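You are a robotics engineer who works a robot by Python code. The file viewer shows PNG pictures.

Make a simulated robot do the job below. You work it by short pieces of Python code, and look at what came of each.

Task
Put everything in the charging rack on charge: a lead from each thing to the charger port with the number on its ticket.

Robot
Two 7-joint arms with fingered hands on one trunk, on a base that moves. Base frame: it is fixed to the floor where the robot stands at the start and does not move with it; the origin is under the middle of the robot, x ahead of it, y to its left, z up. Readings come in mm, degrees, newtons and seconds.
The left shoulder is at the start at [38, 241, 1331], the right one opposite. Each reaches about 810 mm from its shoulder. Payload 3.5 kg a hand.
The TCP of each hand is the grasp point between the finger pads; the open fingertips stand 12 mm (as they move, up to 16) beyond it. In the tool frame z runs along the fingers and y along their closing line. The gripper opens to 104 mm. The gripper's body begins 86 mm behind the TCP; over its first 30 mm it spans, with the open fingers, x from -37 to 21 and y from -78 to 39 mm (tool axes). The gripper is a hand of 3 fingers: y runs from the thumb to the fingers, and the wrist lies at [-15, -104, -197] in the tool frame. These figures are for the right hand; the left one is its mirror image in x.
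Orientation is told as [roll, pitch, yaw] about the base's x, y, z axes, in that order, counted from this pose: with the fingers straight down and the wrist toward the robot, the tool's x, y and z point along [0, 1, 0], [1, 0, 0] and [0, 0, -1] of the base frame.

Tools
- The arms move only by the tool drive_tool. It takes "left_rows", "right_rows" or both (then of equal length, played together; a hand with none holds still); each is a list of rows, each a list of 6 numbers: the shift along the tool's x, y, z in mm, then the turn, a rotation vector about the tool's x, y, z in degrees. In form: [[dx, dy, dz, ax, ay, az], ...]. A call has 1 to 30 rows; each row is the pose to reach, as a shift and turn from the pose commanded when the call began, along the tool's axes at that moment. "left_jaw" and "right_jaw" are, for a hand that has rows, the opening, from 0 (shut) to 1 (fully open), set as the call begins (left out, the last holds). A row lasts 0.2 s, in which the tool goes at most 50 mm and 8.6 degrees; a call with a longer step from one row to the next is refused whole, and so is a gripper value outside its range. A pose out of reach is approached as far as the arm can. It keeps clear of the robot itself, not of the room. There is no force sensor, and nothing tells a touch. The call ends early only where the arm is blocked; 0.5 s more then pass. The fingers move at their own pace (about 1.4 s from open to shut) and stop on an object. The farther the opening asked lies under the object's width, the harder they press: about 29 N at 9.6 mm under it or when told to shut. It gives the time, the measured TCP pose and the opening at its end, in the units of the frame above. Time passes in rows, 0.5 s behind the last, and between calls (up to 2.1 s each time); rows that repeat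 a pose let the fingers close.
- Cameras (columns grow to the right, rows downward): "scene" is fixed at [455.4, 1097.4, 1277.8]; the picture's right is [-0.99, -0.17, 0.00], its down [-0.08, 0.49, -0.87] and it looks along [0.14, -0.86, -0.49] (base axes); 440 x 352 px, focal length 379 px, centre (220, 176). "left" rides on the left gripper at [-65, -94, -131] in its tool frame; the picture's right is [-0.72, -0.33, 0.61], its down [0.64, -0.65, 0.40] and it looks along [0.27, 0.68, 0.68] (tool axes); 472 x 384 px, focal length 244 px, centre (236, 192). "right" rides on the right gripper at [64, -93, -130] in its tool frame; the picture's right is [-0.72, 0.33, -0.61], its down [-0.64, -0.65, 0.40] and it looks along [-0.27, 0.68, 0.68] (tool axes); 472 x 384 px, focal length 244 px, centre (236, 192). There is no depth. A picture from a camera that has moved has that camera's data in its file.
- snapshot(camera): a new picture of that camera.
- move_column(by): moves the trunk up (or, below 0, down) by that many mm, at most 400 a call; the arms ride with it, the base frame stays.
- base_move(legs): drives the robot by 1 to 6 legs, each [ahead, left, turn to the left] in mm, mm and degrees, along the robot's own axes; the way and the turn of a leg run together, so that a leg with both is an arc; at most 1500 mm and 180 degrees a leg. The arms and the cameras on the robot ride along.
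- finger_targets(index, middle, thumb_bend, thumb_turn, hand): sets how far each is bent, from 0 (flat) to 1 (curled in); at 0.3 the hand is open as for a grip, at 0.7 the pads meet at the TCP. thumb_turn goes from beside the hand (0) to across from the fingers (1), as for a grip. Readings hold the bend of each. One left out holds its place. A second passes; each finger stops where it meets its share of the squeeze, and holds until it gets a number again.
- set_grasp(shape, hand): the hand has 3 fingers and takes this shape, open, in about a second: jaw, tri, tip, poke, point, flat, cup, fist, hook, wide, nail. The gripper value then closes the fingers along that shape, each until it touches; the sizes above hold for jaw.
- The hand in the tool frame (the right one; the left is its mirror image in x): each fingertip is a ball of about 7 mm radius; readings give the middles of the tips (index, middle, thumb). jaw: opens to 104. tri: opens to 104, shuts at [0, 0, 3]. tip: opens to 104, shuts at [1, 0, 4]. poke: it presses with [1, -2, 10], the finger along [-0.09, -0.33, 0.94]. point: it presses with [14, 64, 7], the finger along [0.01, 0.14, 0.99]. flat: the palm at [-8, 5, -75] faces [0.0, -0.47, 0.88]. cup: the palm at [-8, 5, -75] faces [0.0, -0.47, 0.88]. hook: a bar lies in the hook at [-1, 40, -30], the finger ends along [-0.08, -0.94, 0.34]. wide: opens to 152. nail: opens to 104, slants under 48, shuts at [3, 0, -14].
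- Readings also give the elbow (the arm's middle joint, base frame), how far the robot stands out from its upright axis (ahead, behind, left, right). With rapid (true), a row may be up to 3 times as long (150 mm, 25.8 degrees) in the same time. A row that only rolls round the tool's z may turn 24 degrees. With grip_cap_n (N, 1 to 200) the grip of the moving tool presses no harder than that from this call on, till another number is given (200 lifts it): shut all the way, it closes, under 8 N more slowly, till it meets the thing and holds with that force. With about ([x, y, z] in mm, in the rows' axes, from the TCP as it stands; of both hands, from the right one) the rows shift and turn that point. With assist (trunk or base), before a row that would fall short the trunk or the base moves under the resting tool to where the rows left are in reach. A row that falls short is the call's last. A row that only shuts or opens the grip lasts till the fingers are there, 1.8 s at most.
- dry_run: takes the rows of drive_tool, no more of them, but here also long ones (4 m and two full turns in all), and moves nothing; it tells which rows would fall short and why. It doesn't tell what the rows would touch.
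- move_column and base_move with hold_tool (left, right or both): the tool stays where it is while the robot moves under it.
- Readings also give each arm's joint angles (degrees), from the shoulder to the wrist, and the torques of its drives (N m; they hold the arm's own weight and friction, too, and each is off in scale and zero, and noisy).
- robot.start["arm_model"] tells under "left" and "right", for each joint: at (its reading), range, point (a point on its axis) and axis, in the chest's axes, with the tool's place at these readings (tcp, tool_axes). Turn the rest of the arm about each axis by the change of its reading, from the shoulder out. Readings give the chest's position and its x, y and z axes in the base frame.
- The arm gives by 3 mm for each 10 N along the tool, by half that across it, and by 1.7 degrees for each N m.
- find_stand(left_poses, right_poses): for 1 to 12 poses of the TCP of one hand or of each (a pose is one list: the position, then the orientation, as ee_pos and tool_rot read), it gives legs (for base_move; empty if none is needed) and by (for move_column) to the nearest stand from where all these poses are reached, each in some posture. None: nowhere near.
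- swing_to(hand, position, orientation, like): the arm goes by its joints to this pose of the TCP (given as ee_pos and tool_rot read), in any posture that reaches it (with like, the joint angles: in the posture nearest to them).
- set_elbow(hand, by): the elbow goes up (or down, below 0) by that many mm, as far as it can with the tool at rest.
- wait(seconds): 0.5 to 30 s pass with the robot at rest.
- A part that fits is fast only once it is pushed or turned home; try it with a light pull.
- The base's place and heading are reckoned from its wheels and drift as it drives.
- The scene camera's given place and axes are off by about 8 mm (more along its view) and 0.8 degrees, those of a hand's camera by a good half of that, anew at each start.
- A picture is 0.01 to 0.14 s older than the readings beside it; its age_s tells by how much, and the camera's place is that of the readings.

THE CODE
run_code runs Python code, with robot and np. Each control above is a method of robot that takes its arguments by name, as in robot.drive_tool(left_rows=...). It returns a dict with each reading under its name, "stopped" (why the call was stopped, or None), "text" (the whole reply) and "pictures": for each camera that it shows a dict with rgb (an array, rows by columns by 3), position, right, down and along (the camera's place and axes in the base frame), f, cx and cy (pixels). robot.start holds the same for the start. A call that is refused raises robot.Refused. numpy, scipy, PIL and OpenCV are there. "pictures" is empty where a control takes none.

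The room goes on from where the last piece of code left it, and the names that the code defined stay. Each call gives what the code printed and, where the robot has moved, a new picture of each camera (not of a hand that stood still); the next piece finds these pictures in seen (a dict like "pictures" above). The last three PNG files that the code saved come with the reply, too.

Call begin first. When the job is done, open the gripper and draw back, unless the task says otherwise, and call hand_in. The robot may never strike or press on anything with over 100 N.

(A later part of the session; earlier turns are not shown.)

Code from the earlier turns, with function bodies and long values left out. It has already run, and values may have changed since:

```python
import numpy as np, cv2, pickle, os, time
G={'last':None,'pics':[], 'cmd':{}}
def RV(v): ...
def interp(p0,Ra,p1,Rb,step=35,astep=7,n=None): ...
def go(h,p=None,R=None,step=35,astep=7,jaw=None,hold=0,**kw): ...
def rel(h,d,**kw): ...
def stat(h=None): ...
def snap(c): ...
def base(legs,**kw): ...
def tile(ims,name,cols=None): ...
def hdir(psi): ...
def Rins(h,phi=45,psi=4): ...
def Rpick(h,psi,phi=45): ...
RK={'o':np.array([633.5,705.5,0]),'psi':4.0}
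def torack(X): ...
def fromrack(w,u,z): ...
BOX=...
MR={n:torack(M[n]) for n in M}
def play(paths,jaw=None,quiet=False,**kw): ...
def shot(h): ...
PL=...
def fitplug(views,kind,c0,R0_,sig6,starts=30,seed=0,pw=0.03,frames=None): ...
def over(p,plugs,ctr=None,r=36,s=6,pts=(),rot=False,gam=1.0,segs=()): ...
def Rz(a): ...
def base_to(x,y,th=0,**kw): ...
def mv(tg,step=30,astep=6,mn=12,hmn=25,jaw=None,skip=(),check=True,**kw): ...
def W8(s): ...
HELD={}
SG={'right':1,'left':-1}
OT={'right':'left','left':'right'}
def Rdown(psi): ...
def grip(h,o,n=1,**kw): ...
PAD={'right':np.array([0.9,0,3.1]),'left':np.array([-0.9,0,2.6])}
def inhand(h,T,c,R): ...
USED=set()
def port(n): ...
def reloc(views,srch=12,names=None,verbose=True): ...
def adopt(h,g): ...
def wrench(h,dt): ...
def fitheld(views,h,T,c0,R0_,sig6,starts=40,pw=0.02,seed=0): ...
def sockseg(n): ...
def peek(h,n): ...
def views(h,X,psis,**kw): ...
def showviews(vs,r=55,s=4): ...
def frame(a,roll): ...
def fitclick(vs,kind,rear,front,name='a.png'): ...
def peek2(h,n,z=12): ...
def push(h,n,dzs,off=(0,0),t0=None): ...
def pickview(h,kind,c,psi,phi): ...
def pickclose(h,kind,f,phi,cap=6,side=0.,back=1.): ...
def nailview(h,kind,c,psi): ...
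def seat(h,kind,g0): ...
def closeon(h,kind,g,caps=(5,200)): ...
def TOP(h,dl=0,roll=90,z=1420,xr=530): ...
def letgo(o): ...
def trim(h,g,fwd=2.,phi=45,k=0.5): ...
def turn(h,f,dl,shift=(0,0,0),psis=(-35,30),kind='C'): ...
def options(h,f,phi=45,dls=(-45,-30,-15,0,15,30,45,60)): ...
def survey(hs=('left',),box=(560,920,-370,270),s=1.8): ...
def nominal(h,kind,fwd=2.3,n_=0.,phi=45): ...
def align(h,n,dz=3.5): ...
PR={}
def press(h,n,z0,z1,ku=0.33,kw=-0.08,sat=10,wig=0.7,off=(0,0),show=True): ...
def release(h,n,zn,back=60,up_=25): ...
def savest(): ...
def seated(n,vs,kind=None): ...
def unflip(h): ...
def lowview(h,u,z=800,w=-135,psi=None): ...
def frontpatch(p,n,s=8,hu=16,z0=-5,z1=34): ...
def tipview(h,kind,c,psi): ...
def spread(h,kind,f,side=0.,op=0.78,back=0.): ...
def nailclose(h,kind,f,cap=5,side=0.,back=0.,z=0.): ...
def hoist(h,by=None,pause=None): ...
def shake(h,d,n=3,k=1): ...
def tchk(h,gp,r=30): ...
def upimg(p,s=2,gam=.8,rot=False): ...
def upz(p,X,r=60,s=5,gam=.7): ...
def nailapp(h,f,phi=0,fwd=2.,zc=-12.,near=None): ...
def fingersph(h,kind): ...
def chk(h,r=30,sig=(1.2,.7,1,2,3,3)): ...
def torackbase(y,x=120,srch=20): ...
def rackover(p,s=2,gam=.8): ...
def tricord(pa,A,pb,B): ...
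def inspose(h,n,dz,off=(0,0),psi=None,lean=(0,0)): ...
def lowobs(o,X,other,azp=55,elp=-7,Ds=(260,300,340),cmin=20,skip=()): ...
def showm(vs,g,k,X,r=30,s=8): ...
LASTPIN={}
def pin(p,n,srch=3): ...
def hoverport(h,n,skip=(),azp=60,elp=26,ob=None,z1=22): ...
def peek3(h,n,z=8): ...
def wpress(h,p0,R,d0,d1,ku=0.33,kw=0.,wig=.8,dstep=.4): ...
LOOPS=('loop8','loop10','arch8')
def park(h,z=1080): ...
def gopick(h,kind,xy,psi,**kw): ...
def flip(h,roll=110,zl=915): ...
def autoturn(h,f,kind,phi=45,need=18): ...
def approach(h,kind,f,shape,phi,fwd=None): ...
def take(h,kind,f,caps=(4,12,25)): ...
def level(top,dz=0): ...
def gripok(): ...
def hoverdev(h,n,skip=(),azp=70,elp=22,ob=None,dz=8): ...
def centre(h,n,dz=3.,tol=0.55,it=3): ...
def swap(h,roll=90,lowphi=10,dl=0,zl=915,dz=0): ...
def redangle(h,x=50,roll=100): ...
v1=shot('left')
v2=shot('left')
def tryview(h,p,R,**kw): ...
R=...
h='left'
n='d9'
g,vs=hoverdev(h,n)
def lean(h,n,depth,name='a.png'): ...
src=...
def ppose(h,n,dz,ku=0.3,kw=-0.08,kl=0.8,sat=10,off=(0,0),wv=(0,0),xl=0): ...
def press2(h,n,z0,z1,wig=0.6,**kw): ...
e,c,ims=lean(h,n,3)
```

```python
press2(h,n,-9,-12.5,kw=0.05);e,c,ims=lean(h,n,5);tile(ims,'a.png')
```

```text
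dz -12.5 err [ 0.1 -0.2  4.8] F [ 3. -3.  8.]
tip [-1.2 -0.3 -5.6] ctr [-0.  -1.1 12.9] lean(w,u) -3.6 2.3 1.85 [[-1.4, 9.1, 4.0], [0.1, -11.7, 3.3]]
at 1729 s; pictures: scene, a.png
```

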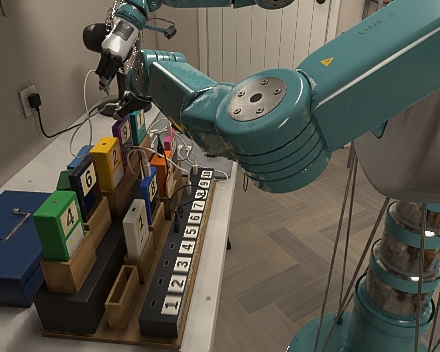

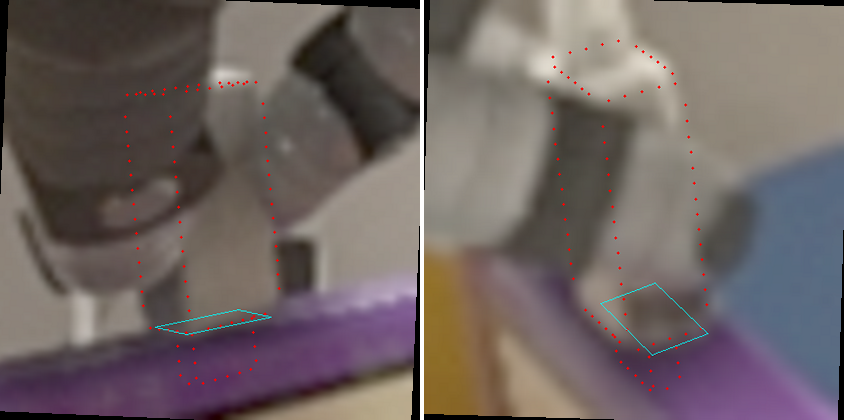

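```python
press2(h,n,-12.5,-16,kw=0.05,kl=.6);ims=peek2(h,n);ims+=release(h,n,-7.8,50,45);tile(ims,'a.png')
vs=[pin(shot(k),n) for k in (h,OT[h])];g=seated(n,vs);tile([rackover(v) for v in vs],'b.png')
```

```text
dz -16 err [-0.3 -2.1  8.2] F [ 2. -2. 12.]
unloaded err [0.5 1.3 0.4]
pins differ left [-0.02  1.94 -1.76] [-0.16 -0.28 -0.06]
no pin in right
d9 seat offset (w,u,z) [-0.6 -1.1  0.1] 2.58
at 1738 s; pictures: scene, left, a.png, b.png
```

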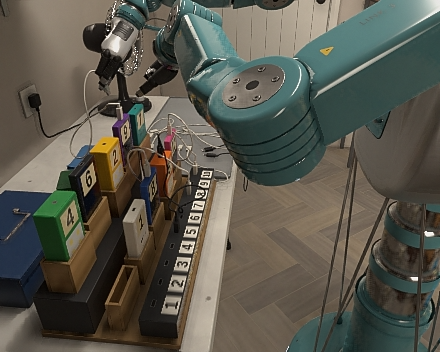

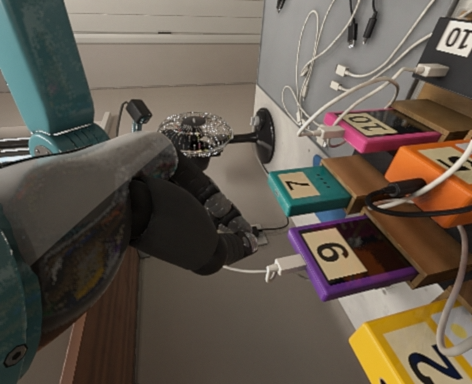

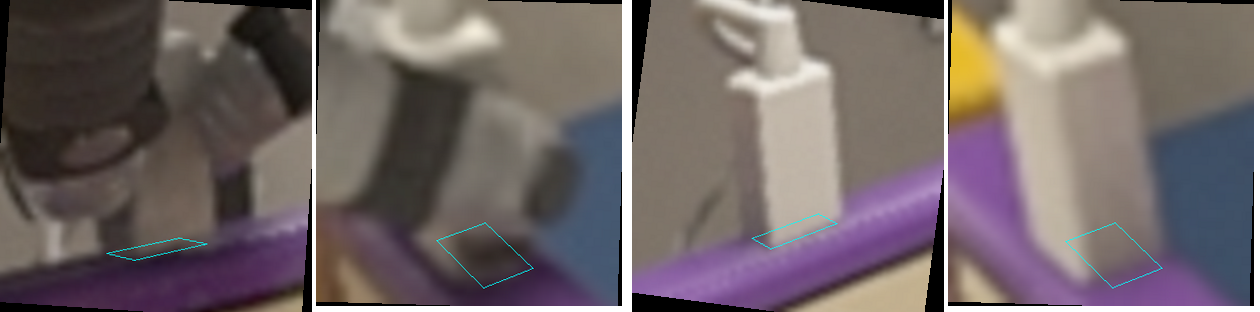

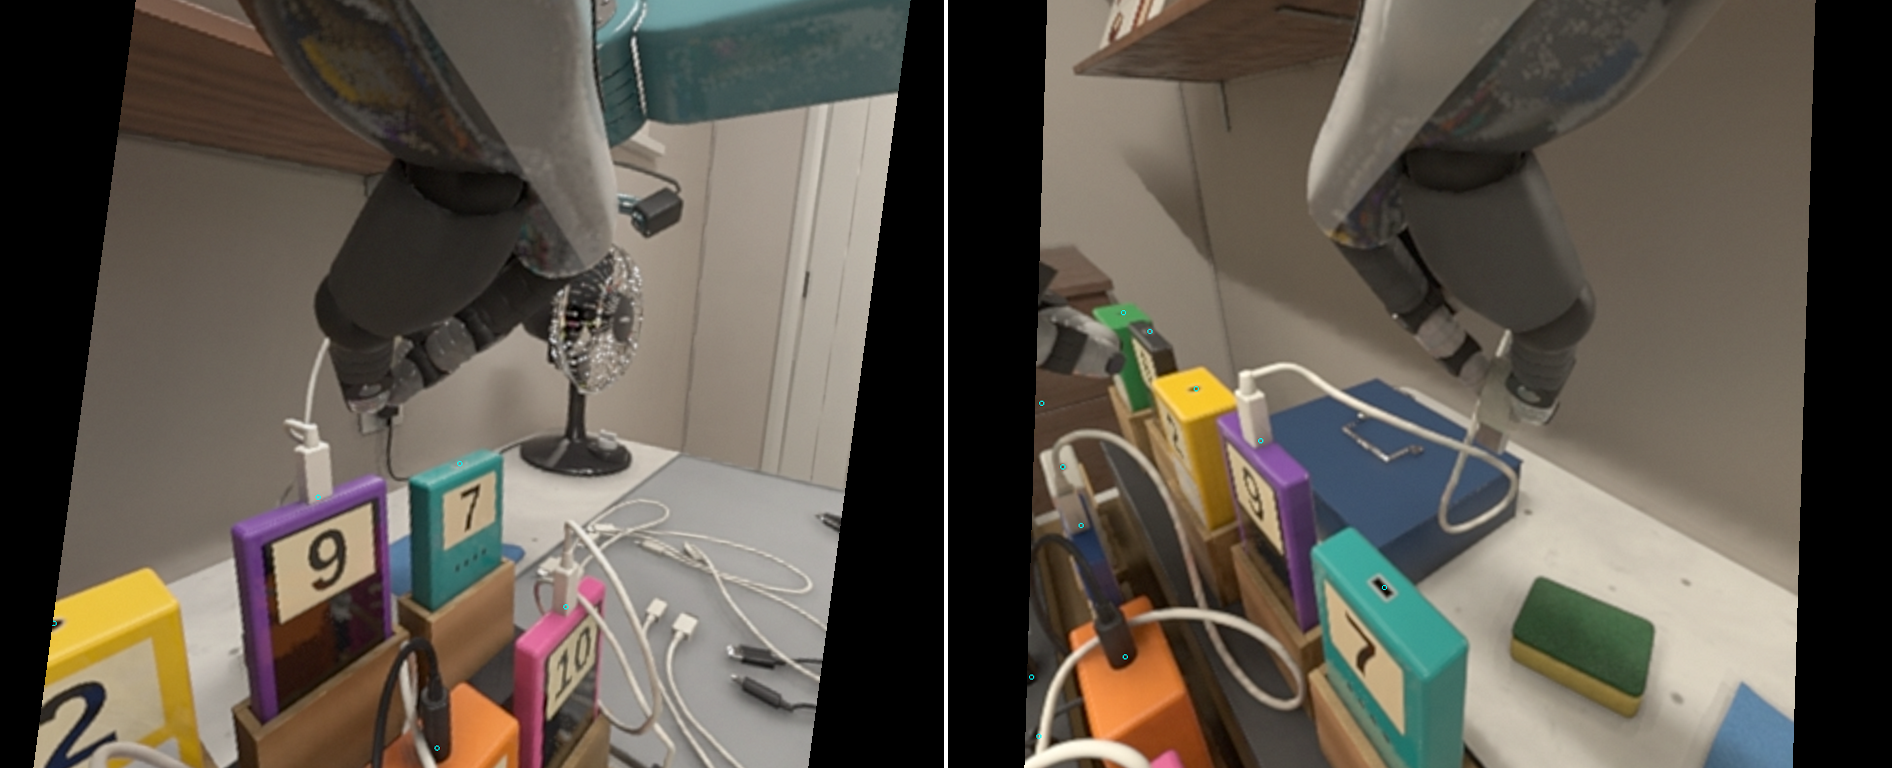

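```python
open('/workdir/notes.txt','a').write('d9 C plug home using press2 (hand roll kl=.8, kw=.05).\n')
BOX['d9plug']=([126,295,975],[160,310,1020])
mv({'left':[(fromrack(20,230,1080),None),(fromrack(-70,120,1100),Rins('left',45,RK['psi']))]},step=20)
h='right';n='p9';R=Rins(h,45,RK['psi'])
mv({h:[(fromrack(190,420,1150),R),(fromrack(131,540,1270),Rins(h,30,RK['psi']))]},step=14);v1=shot('left');S1=snap('scene')
mv({h:[(fromrack(-20,540,1260),Rins(h,35,RK['psi'])),(fromrack(-130,440,1180),R)]},step=14);v2=shot('left')
tile([rackover(v1),rackover(v2)],'a.png');gripok()
```

```text
Traceback (most recent call last):
  File "code247", line 3, in <module>
    mv({'left':[(fromrack(20,230,1080),None),(fromrack(-70,120,1100),Rins('left',45,RK['psi']))]},step=20)
    ~~^^^^^^^^^^^^^^^^^^^^^^^^^^^^^^^^^^^^^^^^^^^^^^^^^^^^^^^^^^^^^^^^^^^^^^^^^^^^^^^^^^^^^^^^^^^^^^^^^^^^
Exception: dry: left hand would fall short: row 13, 14 (row 13: joint 4 at its end (1 is at the shoulder); short by 10.0 mm and 0.0 degrees; the last pose is in reach with the trunk moved by 50.0 mm; with assist the robot looks for a place from which the rows are in reach)
at 1738 s; pictures: scene
```

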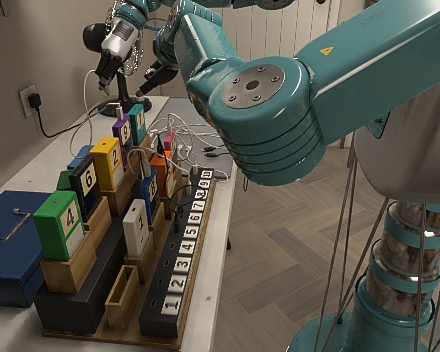

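```python
mv({'left':(fromrack(20,220,1080),None),'right':(fromrack(170,400,1100),Rins('right',45,RK['psi']))},step=15)
base_to(100,380,hold_tool='both')
mv({'left':(fromrack(-40,150,1070),Rins('left',45,RK['psi']))},step=20)
h='right';n='p9';R=Rins(h,45,RK['psi'])
mv({h:[(fromrack(160,450,1170),R),(fromrack(110,540,1260),Rins(h,30,RK['psi']))]},step=14);v1=shot('left')
mv({h:[(fromrack(-10,540,1250),Rins(h,35,RK['psi'])),(fromrack(-80,450,1200),R)]},step=14);v2=shot('left')
tile([rackover(v1),rackover(v2)],'a.png');gripok()
```

```text
right [0.4, 11.7, 4.2] [0.8, -12.6, 3.0]
at 1752 s; pictures: scene, right, left, a.png
```

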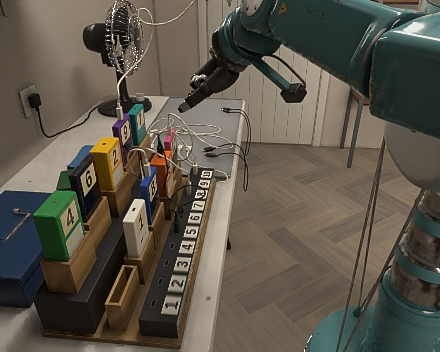

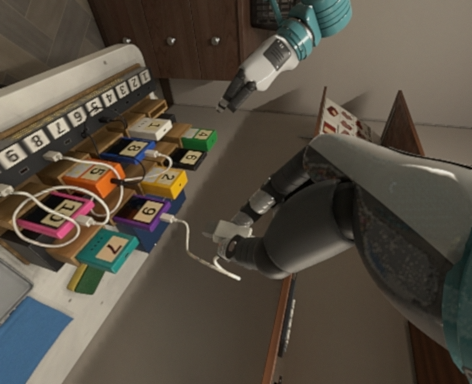

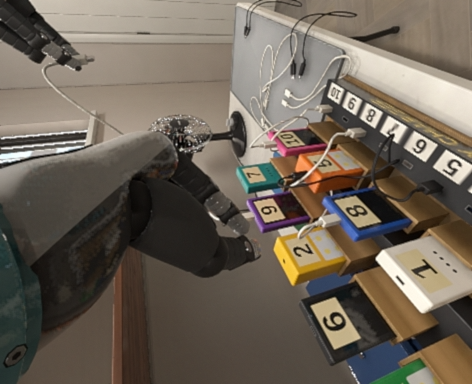

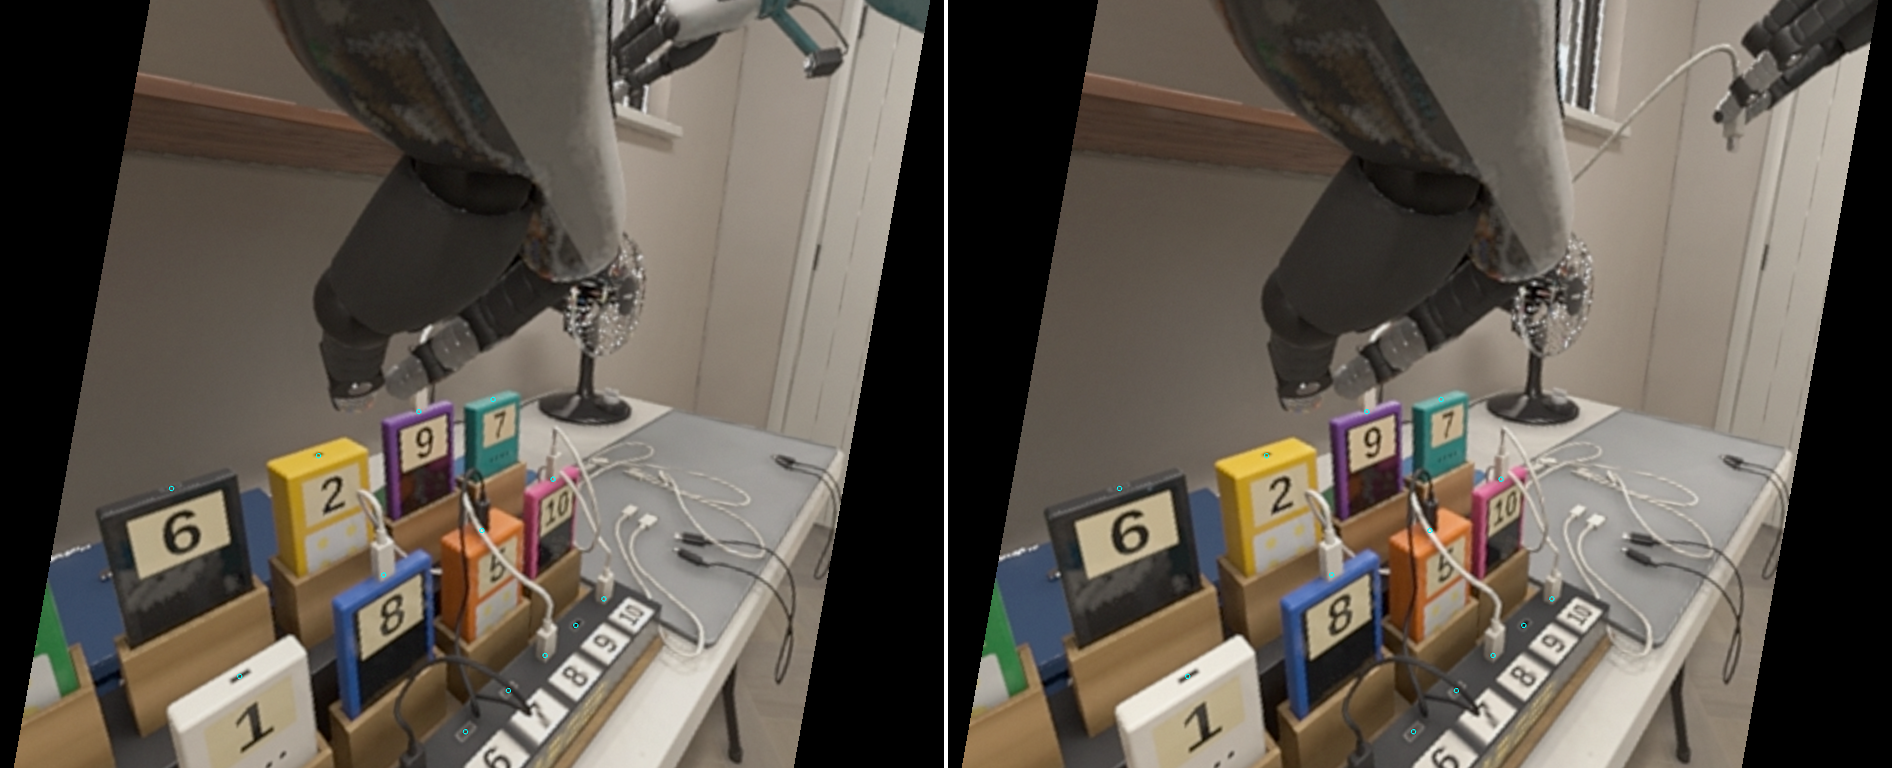

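```python
reloc([v2,shot('right')],10);chk(h).save('c.png')
mv({h:[(fromrack(-130,400,1050),R),(fromrack(-110,372,920),R)]},step=14,skip=LOOPS)
BOX['loop5']=([-45,175,790],[40,290,870]);LOOPS=('loop8','loop10','arch8','loop5')
g=hoverport(h,n,skip=('loop8','loop10','p8','p10'),azp=62,elp=34);tile([rackover(shot(k)) for k in (h,OT[h])],'b.png')
```

```text
reloc n 4 shift [-0.46 -0.07  0.    0.57] err med/max 0.32 1.03
reloc n 4 shift [-0. -0. -0. -0.] err med/max 0.31 1.03
right A [ 2.8 -1.1  3.2] [0.71 0.02 0.71] 2.01 [[0.4, 11.7, 4.2], [0.8, -12.6, 3.0]]
obs [646.71 495.51 929.07] el,az,D,clr,hh,los,phi,dps [35, 58, 320, 28, 68, 7, 45, 0]
p9 tip(w,u,z) [-0.74  0.9  10.4 ] pred [-0.3 -0.2 10.5] lean(w,u) -2.1 1.4 yaw -0.1 sc 2.19 pins [[0.5, -0.6, -0.1], [0.1, -0.7, 0.8]]
{'fwd': 1.7, 'y': -1.8, 'n': -1.4, 'phi': 42.8, 'skew': 0.1, 'roll': 5.0}
at 1762 s; pictures: scene, right, left, c.png, a.png, b.png
```

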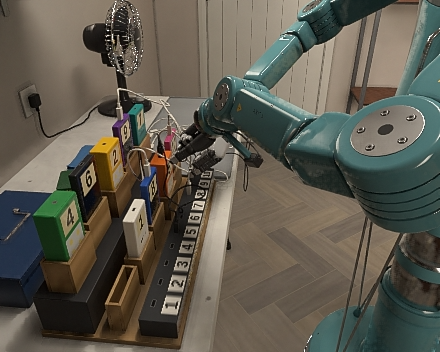

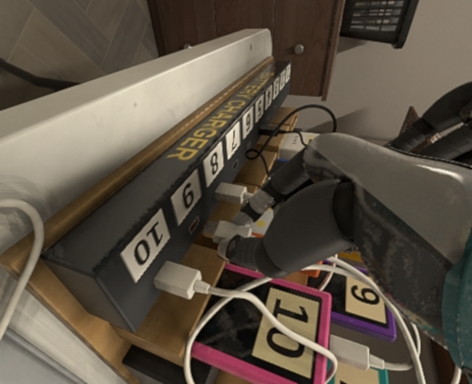

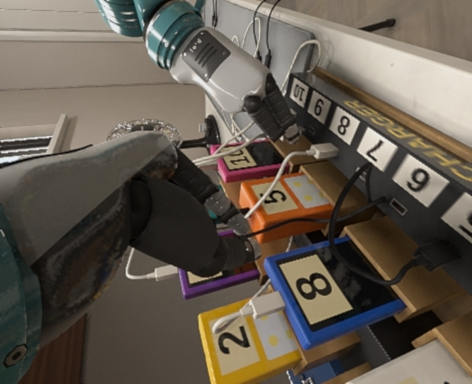

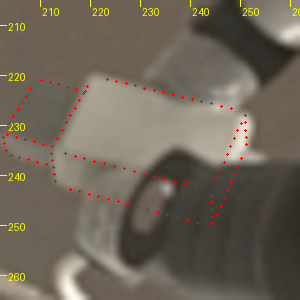

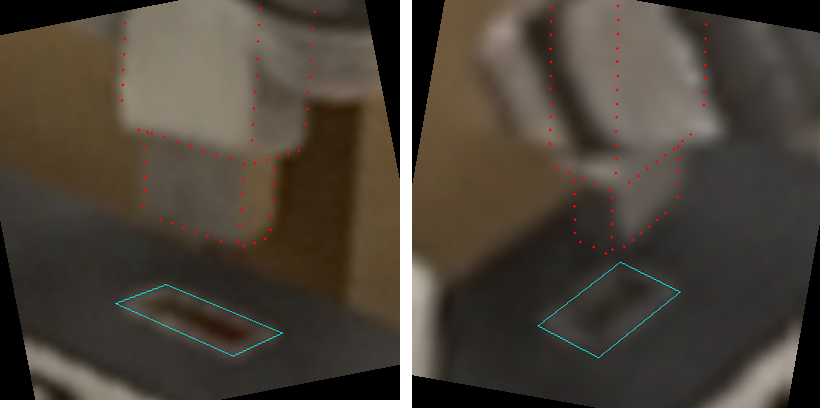

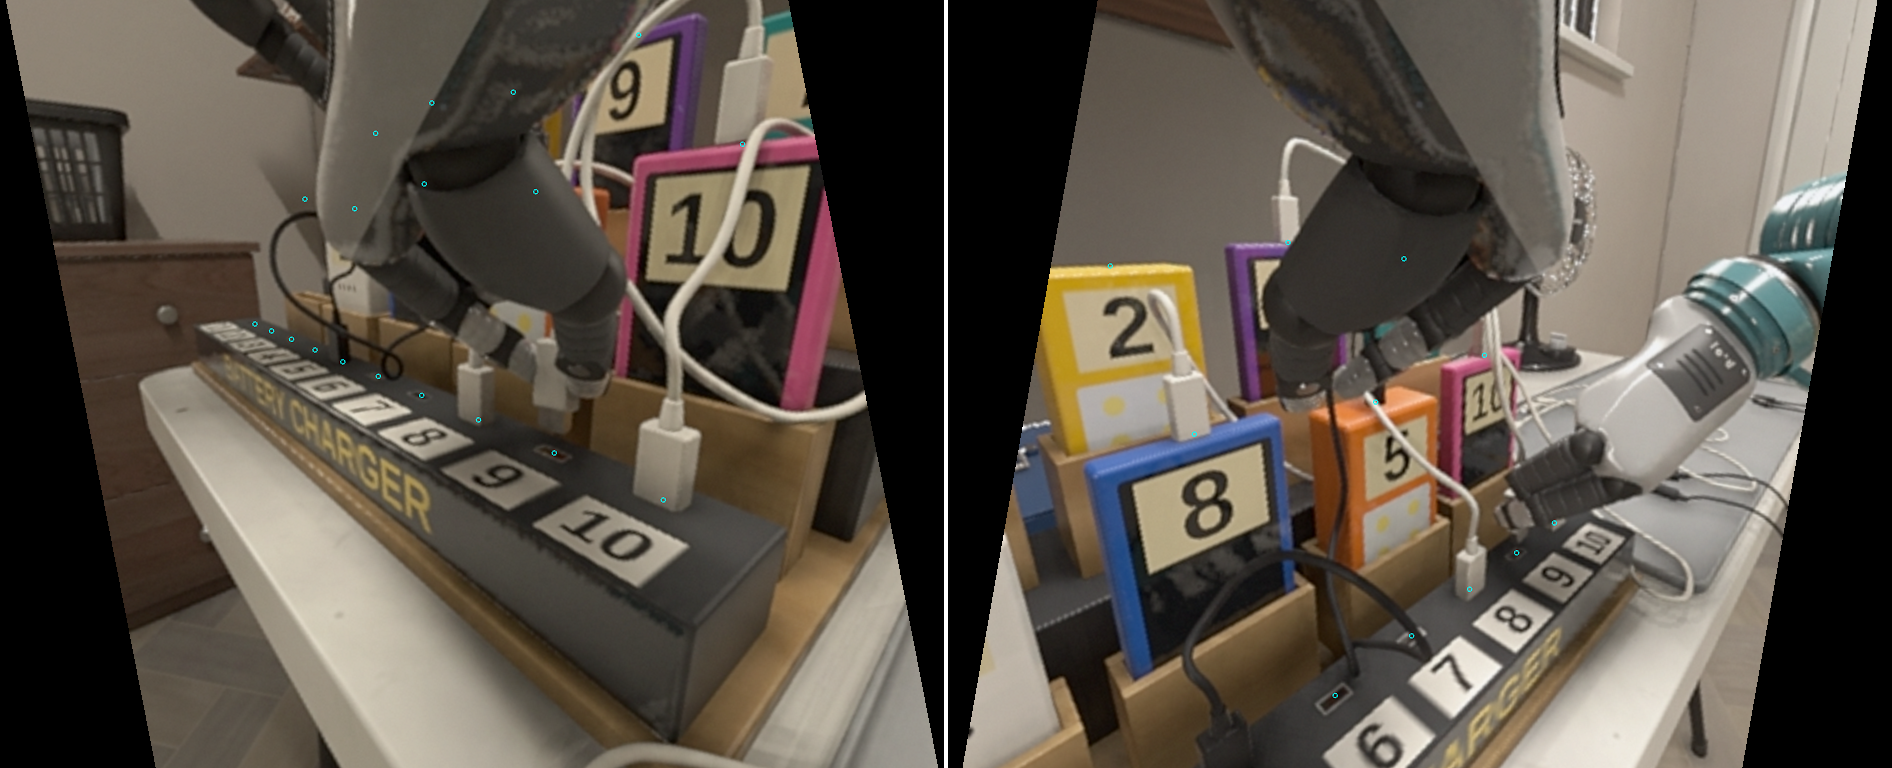

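```python
adopt(h,g)
if centre(h,n):
    press2(h,n,1.5,-7,kl=.4,kw=0);e,c,ims=lean(h,n,3);tile(ims,'a.png')
```

```text
no pin in left
p9 tip(w,u,z) [-0.08 -0.25  2.94] pred [-0.5  0.1  3.3] lean(w,u) 0.3 -0.3 yaw 0.0 sc 1.83 pins [[0.5, -0.8, -0.5], [0.1, -0.7, 0.8]]
dz -7 err [-0.   0.3  3.7] F [-1.  3.  7.]
no pin in right
no pin in left
tip [ 1.4 -0.8 -2. ] ctr [ 0.5 -0.4 19.3] lean(w,u) 2.4 -1.0 1.88 [[1.0, 11.4, 3.5], [-0.7, -12.1, 2.0]]
at 1768 s; pictures: scene, right, b.png, a.png
```

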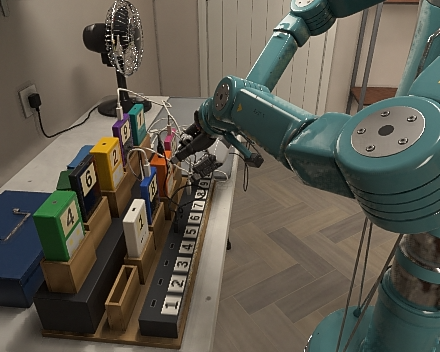

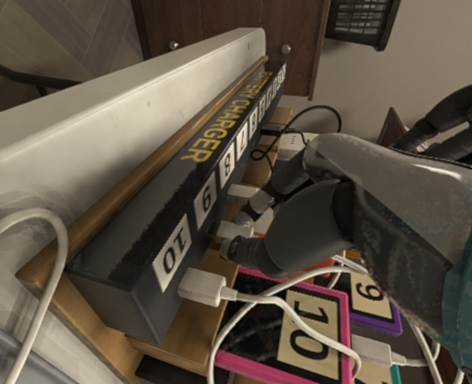

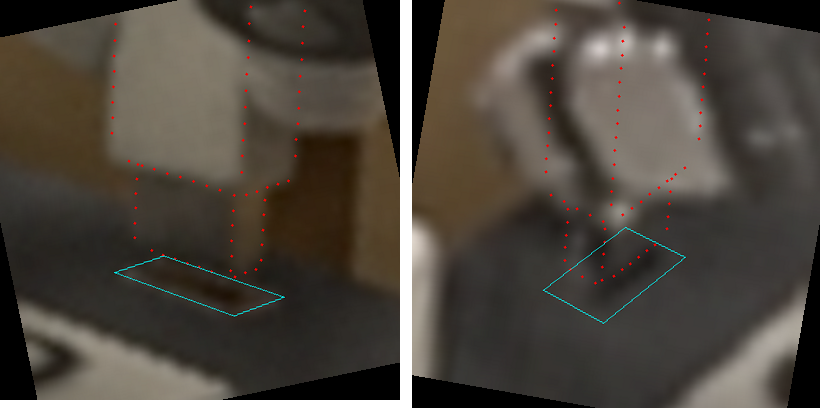

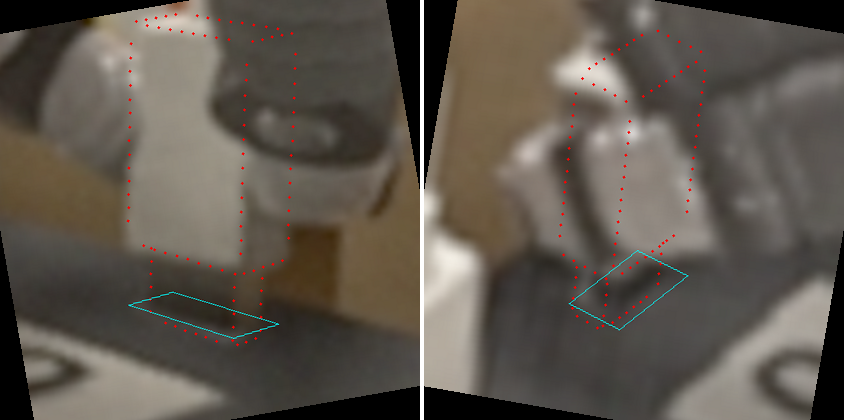

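```python
press2(h,n,-7,-13,kl=.5,kw=0);e,c,ims=lean(h,n,4)
press2(h,n,-13,-18,kl=.5,kw=0);e,c,i2=lean(h,n,8);tile(ims+i2,'a.png')
```

```text
dz -13 err [1.8 2.7 7.7] F [-5.  2. 17.]
no pin in right
no pin in left
tip [-0.5  0.7 -5.2] ctr [ 0.6  1.1 16.1] lean(w,u) -3.0 -1.0 1.55 [[1.0, 11.4, 3.5], [-0.7, -9.9, 1.5]]
dz -18 err [1.8 3.1 5.1] F [-2.  2. 13.]
no pin in right
no pin in left
tip [-1.2  1.2 -4.8] ctr [-0.3 -0.1 16.5] lean(w,u) -2.4 3.5 1.64 [[1.5, 14.1, 4.1], [-6.3, -6.9, -0.5]]
at 1773 s; pictures: scene, right, a.png
```

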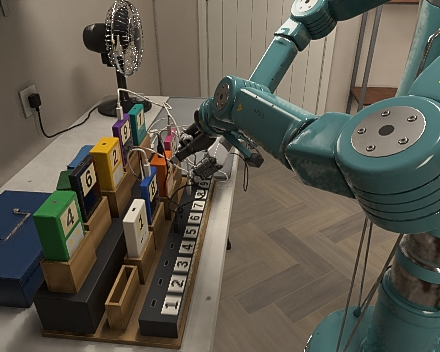

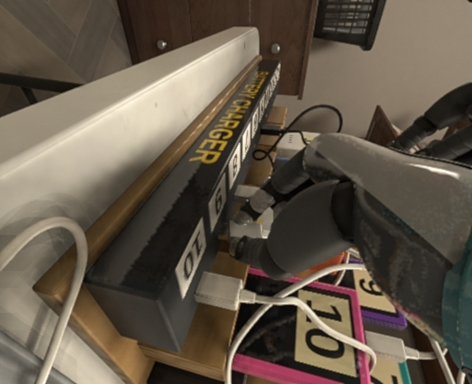

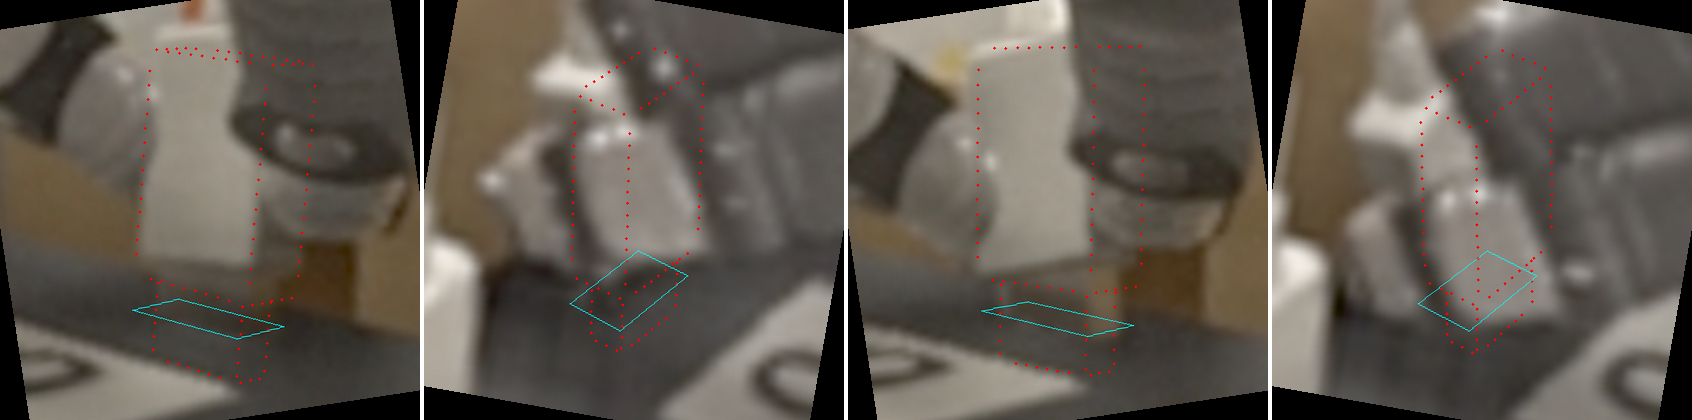

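```python
c=G['cmd'][h];rel(h,[0,0,5],step=1);print((G['meas'][h][0]-G['cmd'][h][0]).round(1),G['last'][h+'_fingertips'][0::2],wrench(h,np.array(G['last'][h+'_joint torques'])-PR['t0']).round(0))
vs=[pin(shot(q),n) for q in (h,OT[h])];T=vs[0]['T'];res=[]
for lw in (0,-12,-24):
    for lu in (0,10,20):
        Rp=RV(-lw*hdir(RK['psi']+90)-lu*hdir(RK['psi']))@Rdown(RK['psi']);g=fitheld(vs,h,T,port(n)+[0,0,-1]-21.5*Rp[:,0],Rp,(1.5,1,1,5,4,4),20);res.append(g)
g=max(res,key=lambda g:g[2]);Rr=Rz(-RK['psi'])@g[1];a=Rr[:,0];wd=Rr[:,1]*np.sign(Rr[1,1])
print(torack(g[0]+21.5*g[1][:,0])-MR[n],torack(g[0])-MR[n],np.degrees(a[0]),-np.degrees(a[1]),np.degrees(-wd[0]),[r[2] for r in res],inhand(h,T,g[0],g[1]))
showm(vs,g,'A',port(n)+[0,0,16],r=36)
```

```text
[ 1.3 -0.6  3.3] [[1.5, 14.1, 4.1], [-2.4, -7.5, 1.3]] [0. 2. 8.]
no pin in right
no pin in left
[ 0.75  1.04 -3.21] [ 4.23 -5.58 16.95] -9.287573220676027 17.63705306333343 0.15515826521554313 [1.51, 1.66, 1.69, 1.48, 1.68, 1.75, 1.45, 1.58, 1.52] {'fwd': -5.8, 'y': 7.0, 'n': 1.9, 'phi': 30.7, 'skew': -21.1, 'roll': 9.1}
at 1775 s; pictures: scene, right, a.png
```

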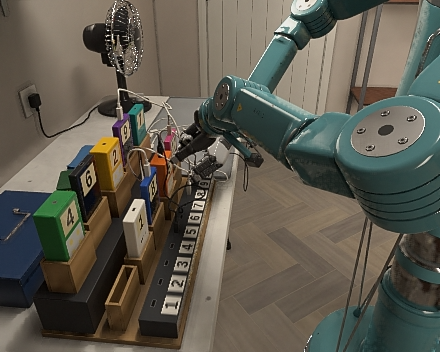

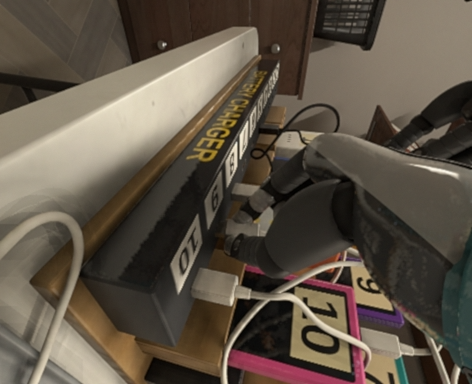

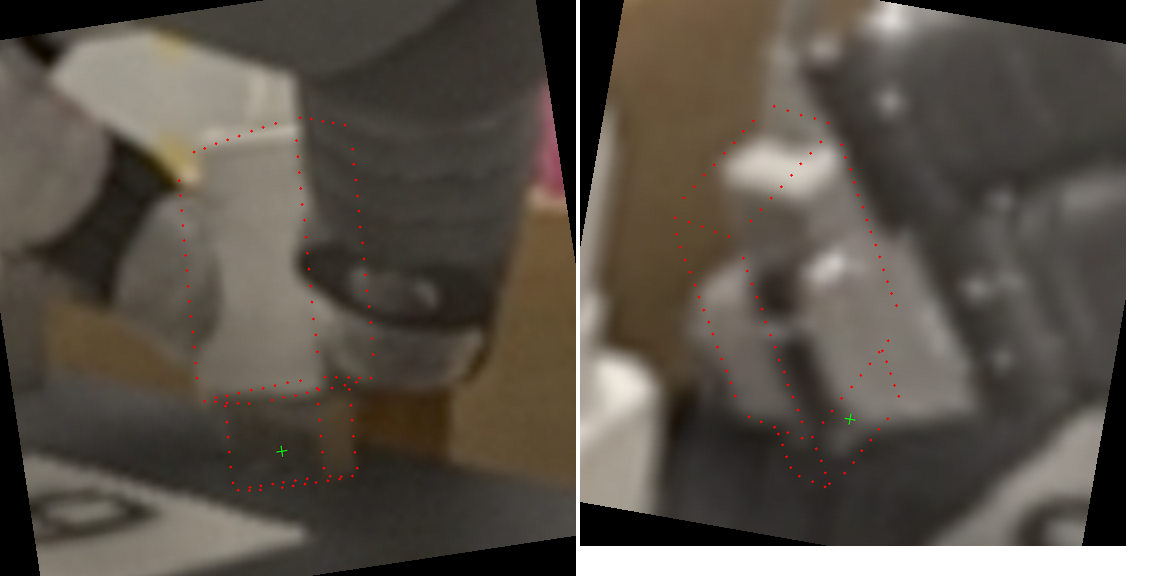

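```python
src='''
def leanwide(h,n,k,depth=2,lws=(-10,0,10),lus=(-12,0,12),held=True,r=34):
    vs=[pin(shot(q),n) for q in (h,OT[h])];T=vs[0]['T'];res=[];Lc=PL[k]['L']/2+PL[k]['tl']
    for lw in lws:
        for lu in lus:
            Rp=RV(-lw*hdir(RK['psi']+90)-lu*hdir(RK['psi']))@Rdown(RK['psi']);c=port(n)-[0,0,depth]-Lc*Rp[:,0]
            res.append(fitheld(vs,h,T,c,Rp,(1.5,.7,.7,3,4,4),15) if held else fitplug(vs,k,c,Rp,(1.5,.7,.7,3*(k!='B'),4,4),12))
    g=max(res,key=lambda g:g[2]);Rr=Rz(-RK['psi'])@g[1];a=Rr[:,0];wd=Rr[:,1]*np.sign(Rr[1,1])
    print('tip',(torack(g[0]+Lc*g[1][:,0])-MR[n]).round(1),'ctr',(torack(g[0])-MR[n]).round(1),'lean(w,u) %.1f %.1f yaw %.1f'%(np.degrees(a[0]),-np.degrees(a[1]),np.degrees(-wd[0])),g[2],inhand(h,T,g[0],g[1]))
    showm(vs,g,k,port(n)+[0,0,16],r=r);return g
def rrel(h,dw,du,dz,**kw): return rel(h,dw*hdir(RK['psi'])-du*hdir(RK['psi']+90)+[0,0,dz],**kw)
'''
open('/workdir/lib29.py','a').write(src);exec(src)
rrel(h,-2.5,4.5,2.5,step=.8);print((G['meas'][h][0]-G['cmd'][h][0]).round(1),G['last'][h+'_fingertips'][0::2],wrench(h,np.array(G['last'][h+'_joint torques'])-PR['t0']).round(0))
g=leanwide(h,n,'A',lws=(-8,0),lus=(0,10))
```

```text
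[1.4 1.9 1.3] [[1.0, 12.0, 4.0], [2.3, -9.8, 1.8]] [2. 5. 4.]
no pin in left
tip [ 1.3 -1.8  1.4] ctr [ 3.7 -0.7 22.6] lean(w,u) -6.4 -3.1 yaw -0.4 1.69 {'fwd': -8.5, 'y': 5.8, 'n': 2.5, 'phi': 36.3, 'skew': -1.0, 'roll': 5.7}
at 1777 s; pictures: scene, right, a.png
```

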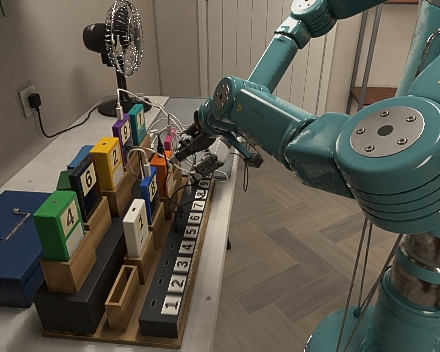

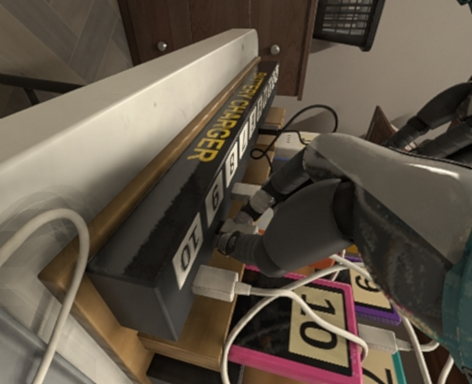

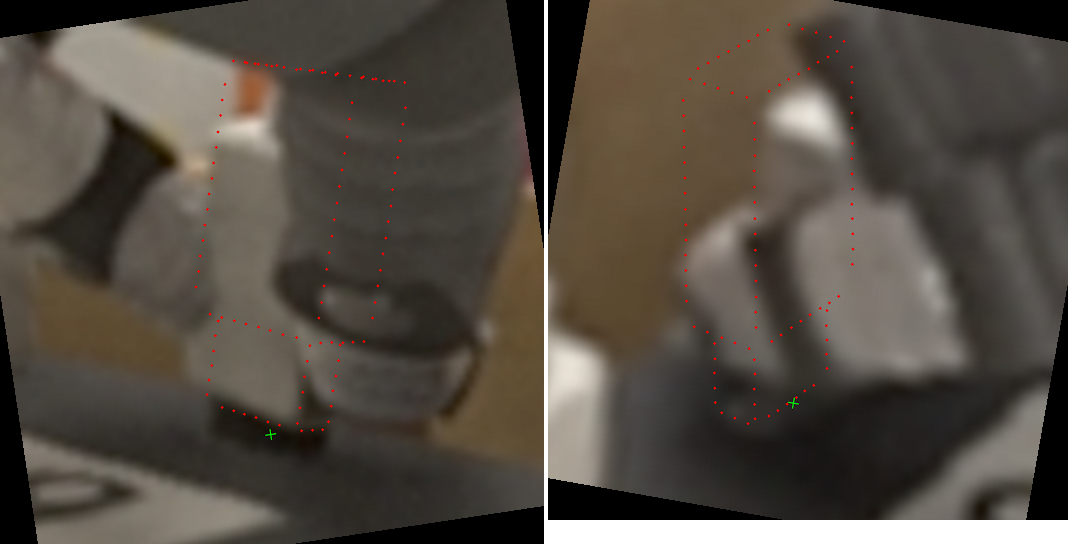

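```python
rrel(h,0,-1.5,1.3,step=.8);grip(h,25/104,grip_cap_n=200);G['contact'][h]=False;W8(.5)
R=Rins(h,45,RK['psi']);c=port(n)+[0,0,12.5+3];go(h,c+[0,0,2.5]-R@PAD[h],R,step=1.5,astep=1.5)
g=leanwide(h,n,'A',depth=6,lws=(0,),lus=(0,),held=False)
```

```text
no pin in right
no pin in left
tip [-0.5 -1.6 -5.6] ctr [-0.4 -0.8 15.7] lean(w,u) -0.2 -2.1 yaw -1.6 2.02 {'fwd': 1.9, 'y': 1.3, 'n': -0.2, 'phi': 44.9, 'skew': 2.1, 'roll': 1.7}
at 1781 s; pictures: scene, right, a.png
```

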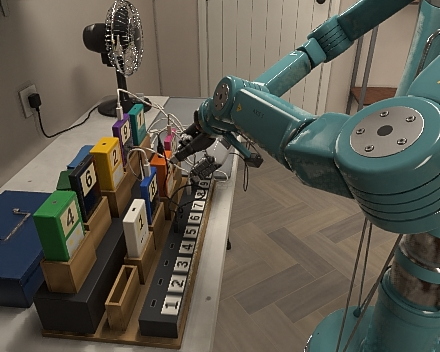

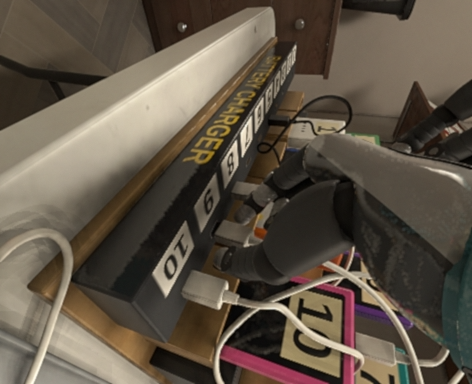

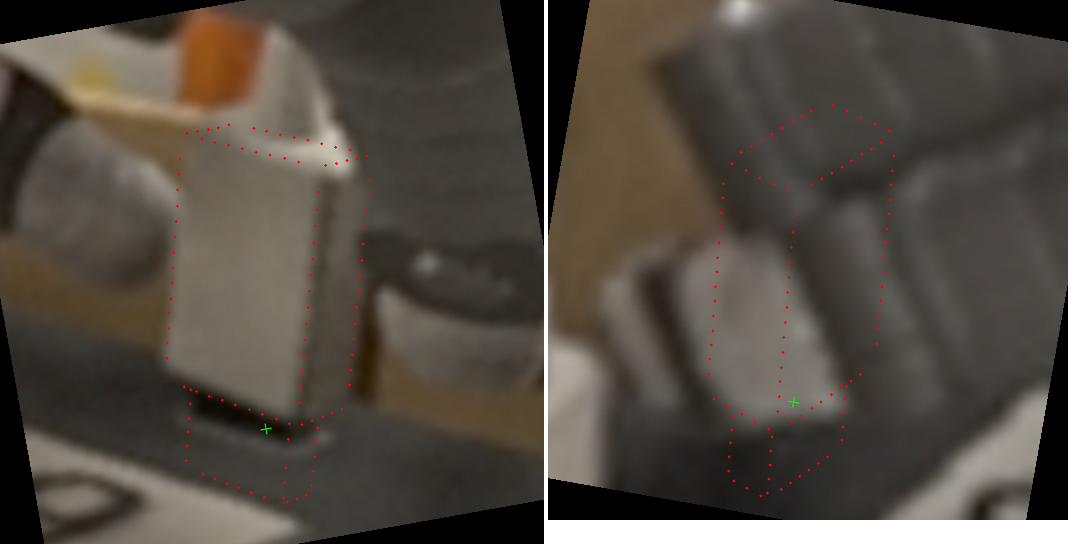

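```python
rrel(h,0,-.8,0,step=1);G['contact'][h]=True
grip(h,0.0,grip_cap_n=6);grip(h,0.0,grip_cap_n=26);p0,R=G['cmd'][h];t0=np.array(G['last'][h+'_joint torques'])
ims=[wpress(h,p0,R,0,7,ku=.3),wpress(h,p0,R,7,11.5,ku=.3)];tile(ims,'a.png')
```

```text
7 err [2.1 1.9 4.8] F [-4. -1. 12.] [[0.4, 12.3, 3.9], [0.2, -11.1, 3.3]]
11.5 err [0.8 3.7 4.6] F [-1.  2. 10.] [[0.4, 12.3, 3.9], [0.2, -11.1, 3.3]]
at 1790 s; pictures: scene, right, a.png
```

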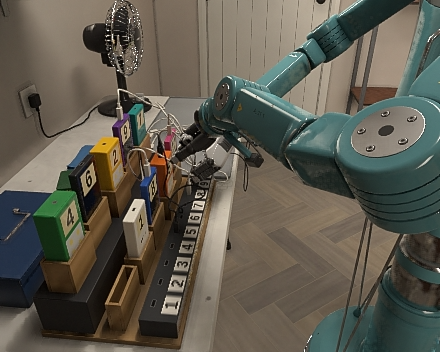

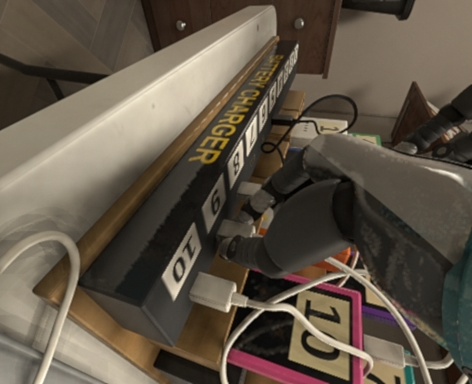

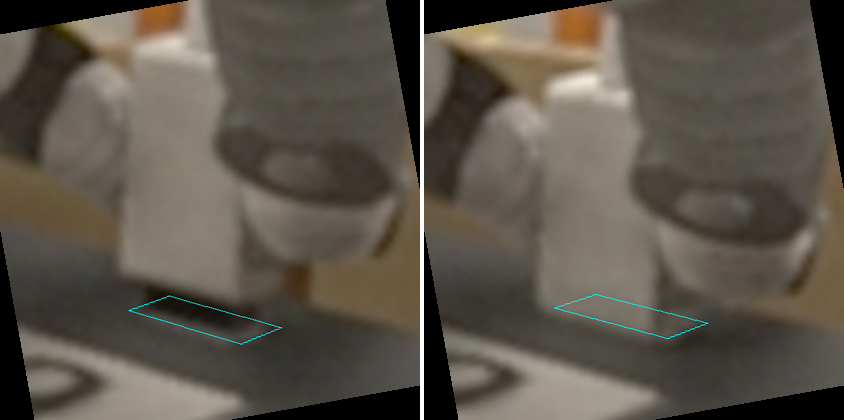

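```python
src='''
def finish(h,n,p0,R,d,k,back=65,up_=35):
    go(h,p0+[0,0,-d],R,step=1.5);print('unloaded',(G['meas'][h][0]-G['cmd'][h][0]).round(1))
    grip(h,(PL[k]['W']+10)/104,grip_cap_n=200);G['contact'][h]=False;HELD.pop(h,None);USED.add(n);savest();p1=G['cmd'][h][0];w=hdir(RK['psi'])
    mv({h:[(p1-.42*back*w+[0,0,up_*.45],None),(p1-back*w+[0,0,up_],None)]},step=8,check=False);grip(h,0.06)
    vs=[shot(q) for q in (h,OT[h])];g=seated(n,vs)
    return [over(v,[],port(n)+[0,0,12],r=r,s=s,rot=True,gam=.6) for v,r,s in zip(vs,(30,21),(7,10))]
'''
open('/workdir/lib29.py','a').write(src);exec(src)
ims=[wpress(h,p0,R,11.5,14.5,ku=.3)];ims+=finish(h,n,p0,R,6,'A');tile(ims,'a.png');BOX['p9']=([-5,359,790],[5,377,826])
open('/workdir/notes.txt','a').write('done d9-p9. Socket: first 5 mm low force if UPRIGHT, detent at ~4mm gap 13N. If plug tilts: shift hand to upright it; never lift (jams).\n')
```

```text
14.5 err [2.2 3.8 7.7] F [-3.  2. 15.] [[0.3, 13.4, 4.3], [-1.3, -11.7, 2.1]]
unloaded [1.8 0.7 1.8]
p9 seat offset (w,u,z) [-0.4 -0.2 -0.1] 3.14
at 1798 s; pictures: scene, right, a.png
```

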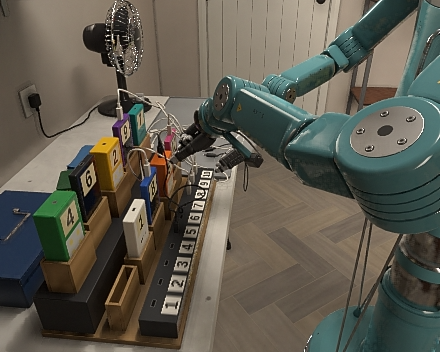

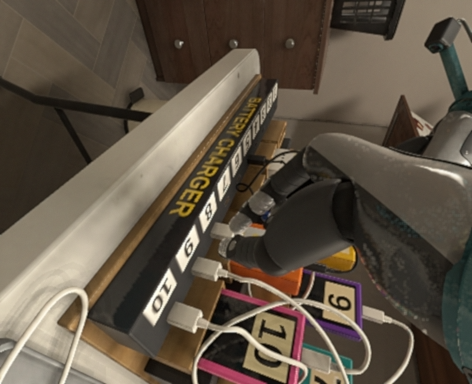

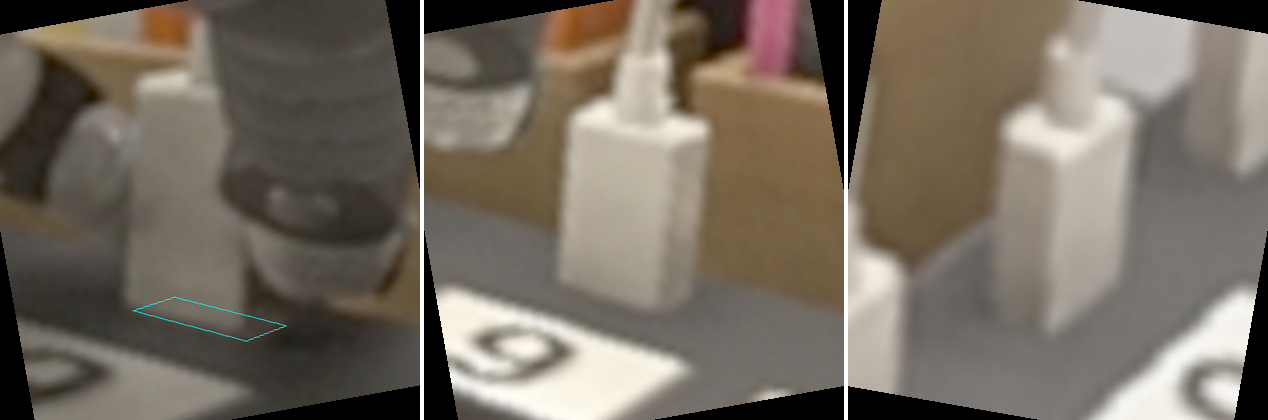

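```python
mv({'left':[(G['cmd']['left'][0]+[-40,20,50],None),(np.array([580,530,1130.]),Rins('left',45,4))],'right':[(G['cmd']['right'][0]+[-30,0,60],None),(np.array([580,250,1130.]),Rins('right',45,4))]},step=20,skip=LOOPS)
vs=[shot('left'),shot('right')];tile([rackover(p) for p in vs],'a.png')
mv({'left':(np.array([560,600,1080.]),Rpick('left',-90,20)),'right':(np.array([560,160,1080.]),Rpick('right',90,20))},step=25)
base([[-150,0,0],[0,0,90]]);stat()
tile([upimg(shot(k),2,.7) for k in ('left','right')],'b.png')
```

```text
STOPPED stopped in leg 1: the robot was blocked; the commanded pose is now the measured one
left [ 469.4  601.4 1080.2] [-19.9   0.1   0.2] open 6.2 err [0. 0. 0.] [0. 0. 0.] q [ 51.  62. -42. 126.  59. -72.  62.]
right [ 468.1  161.1 1081.3] [19.9 -0.2  0. ] open 7.0 err [0. 0. 0.] [0. 0. 0.] q [ 41.  55. -27. 126.  57. -79.  55.]
base [11.4, 384.9, -0.3] chest [35.5, 384.4, 1274.4] [0.9969, -0.0034, -0.079] out [503.0, 240.0, 574.0, 559.0] t 1813.1
at 1813 s; pictures: scene, right, left, a.png, b.png
```

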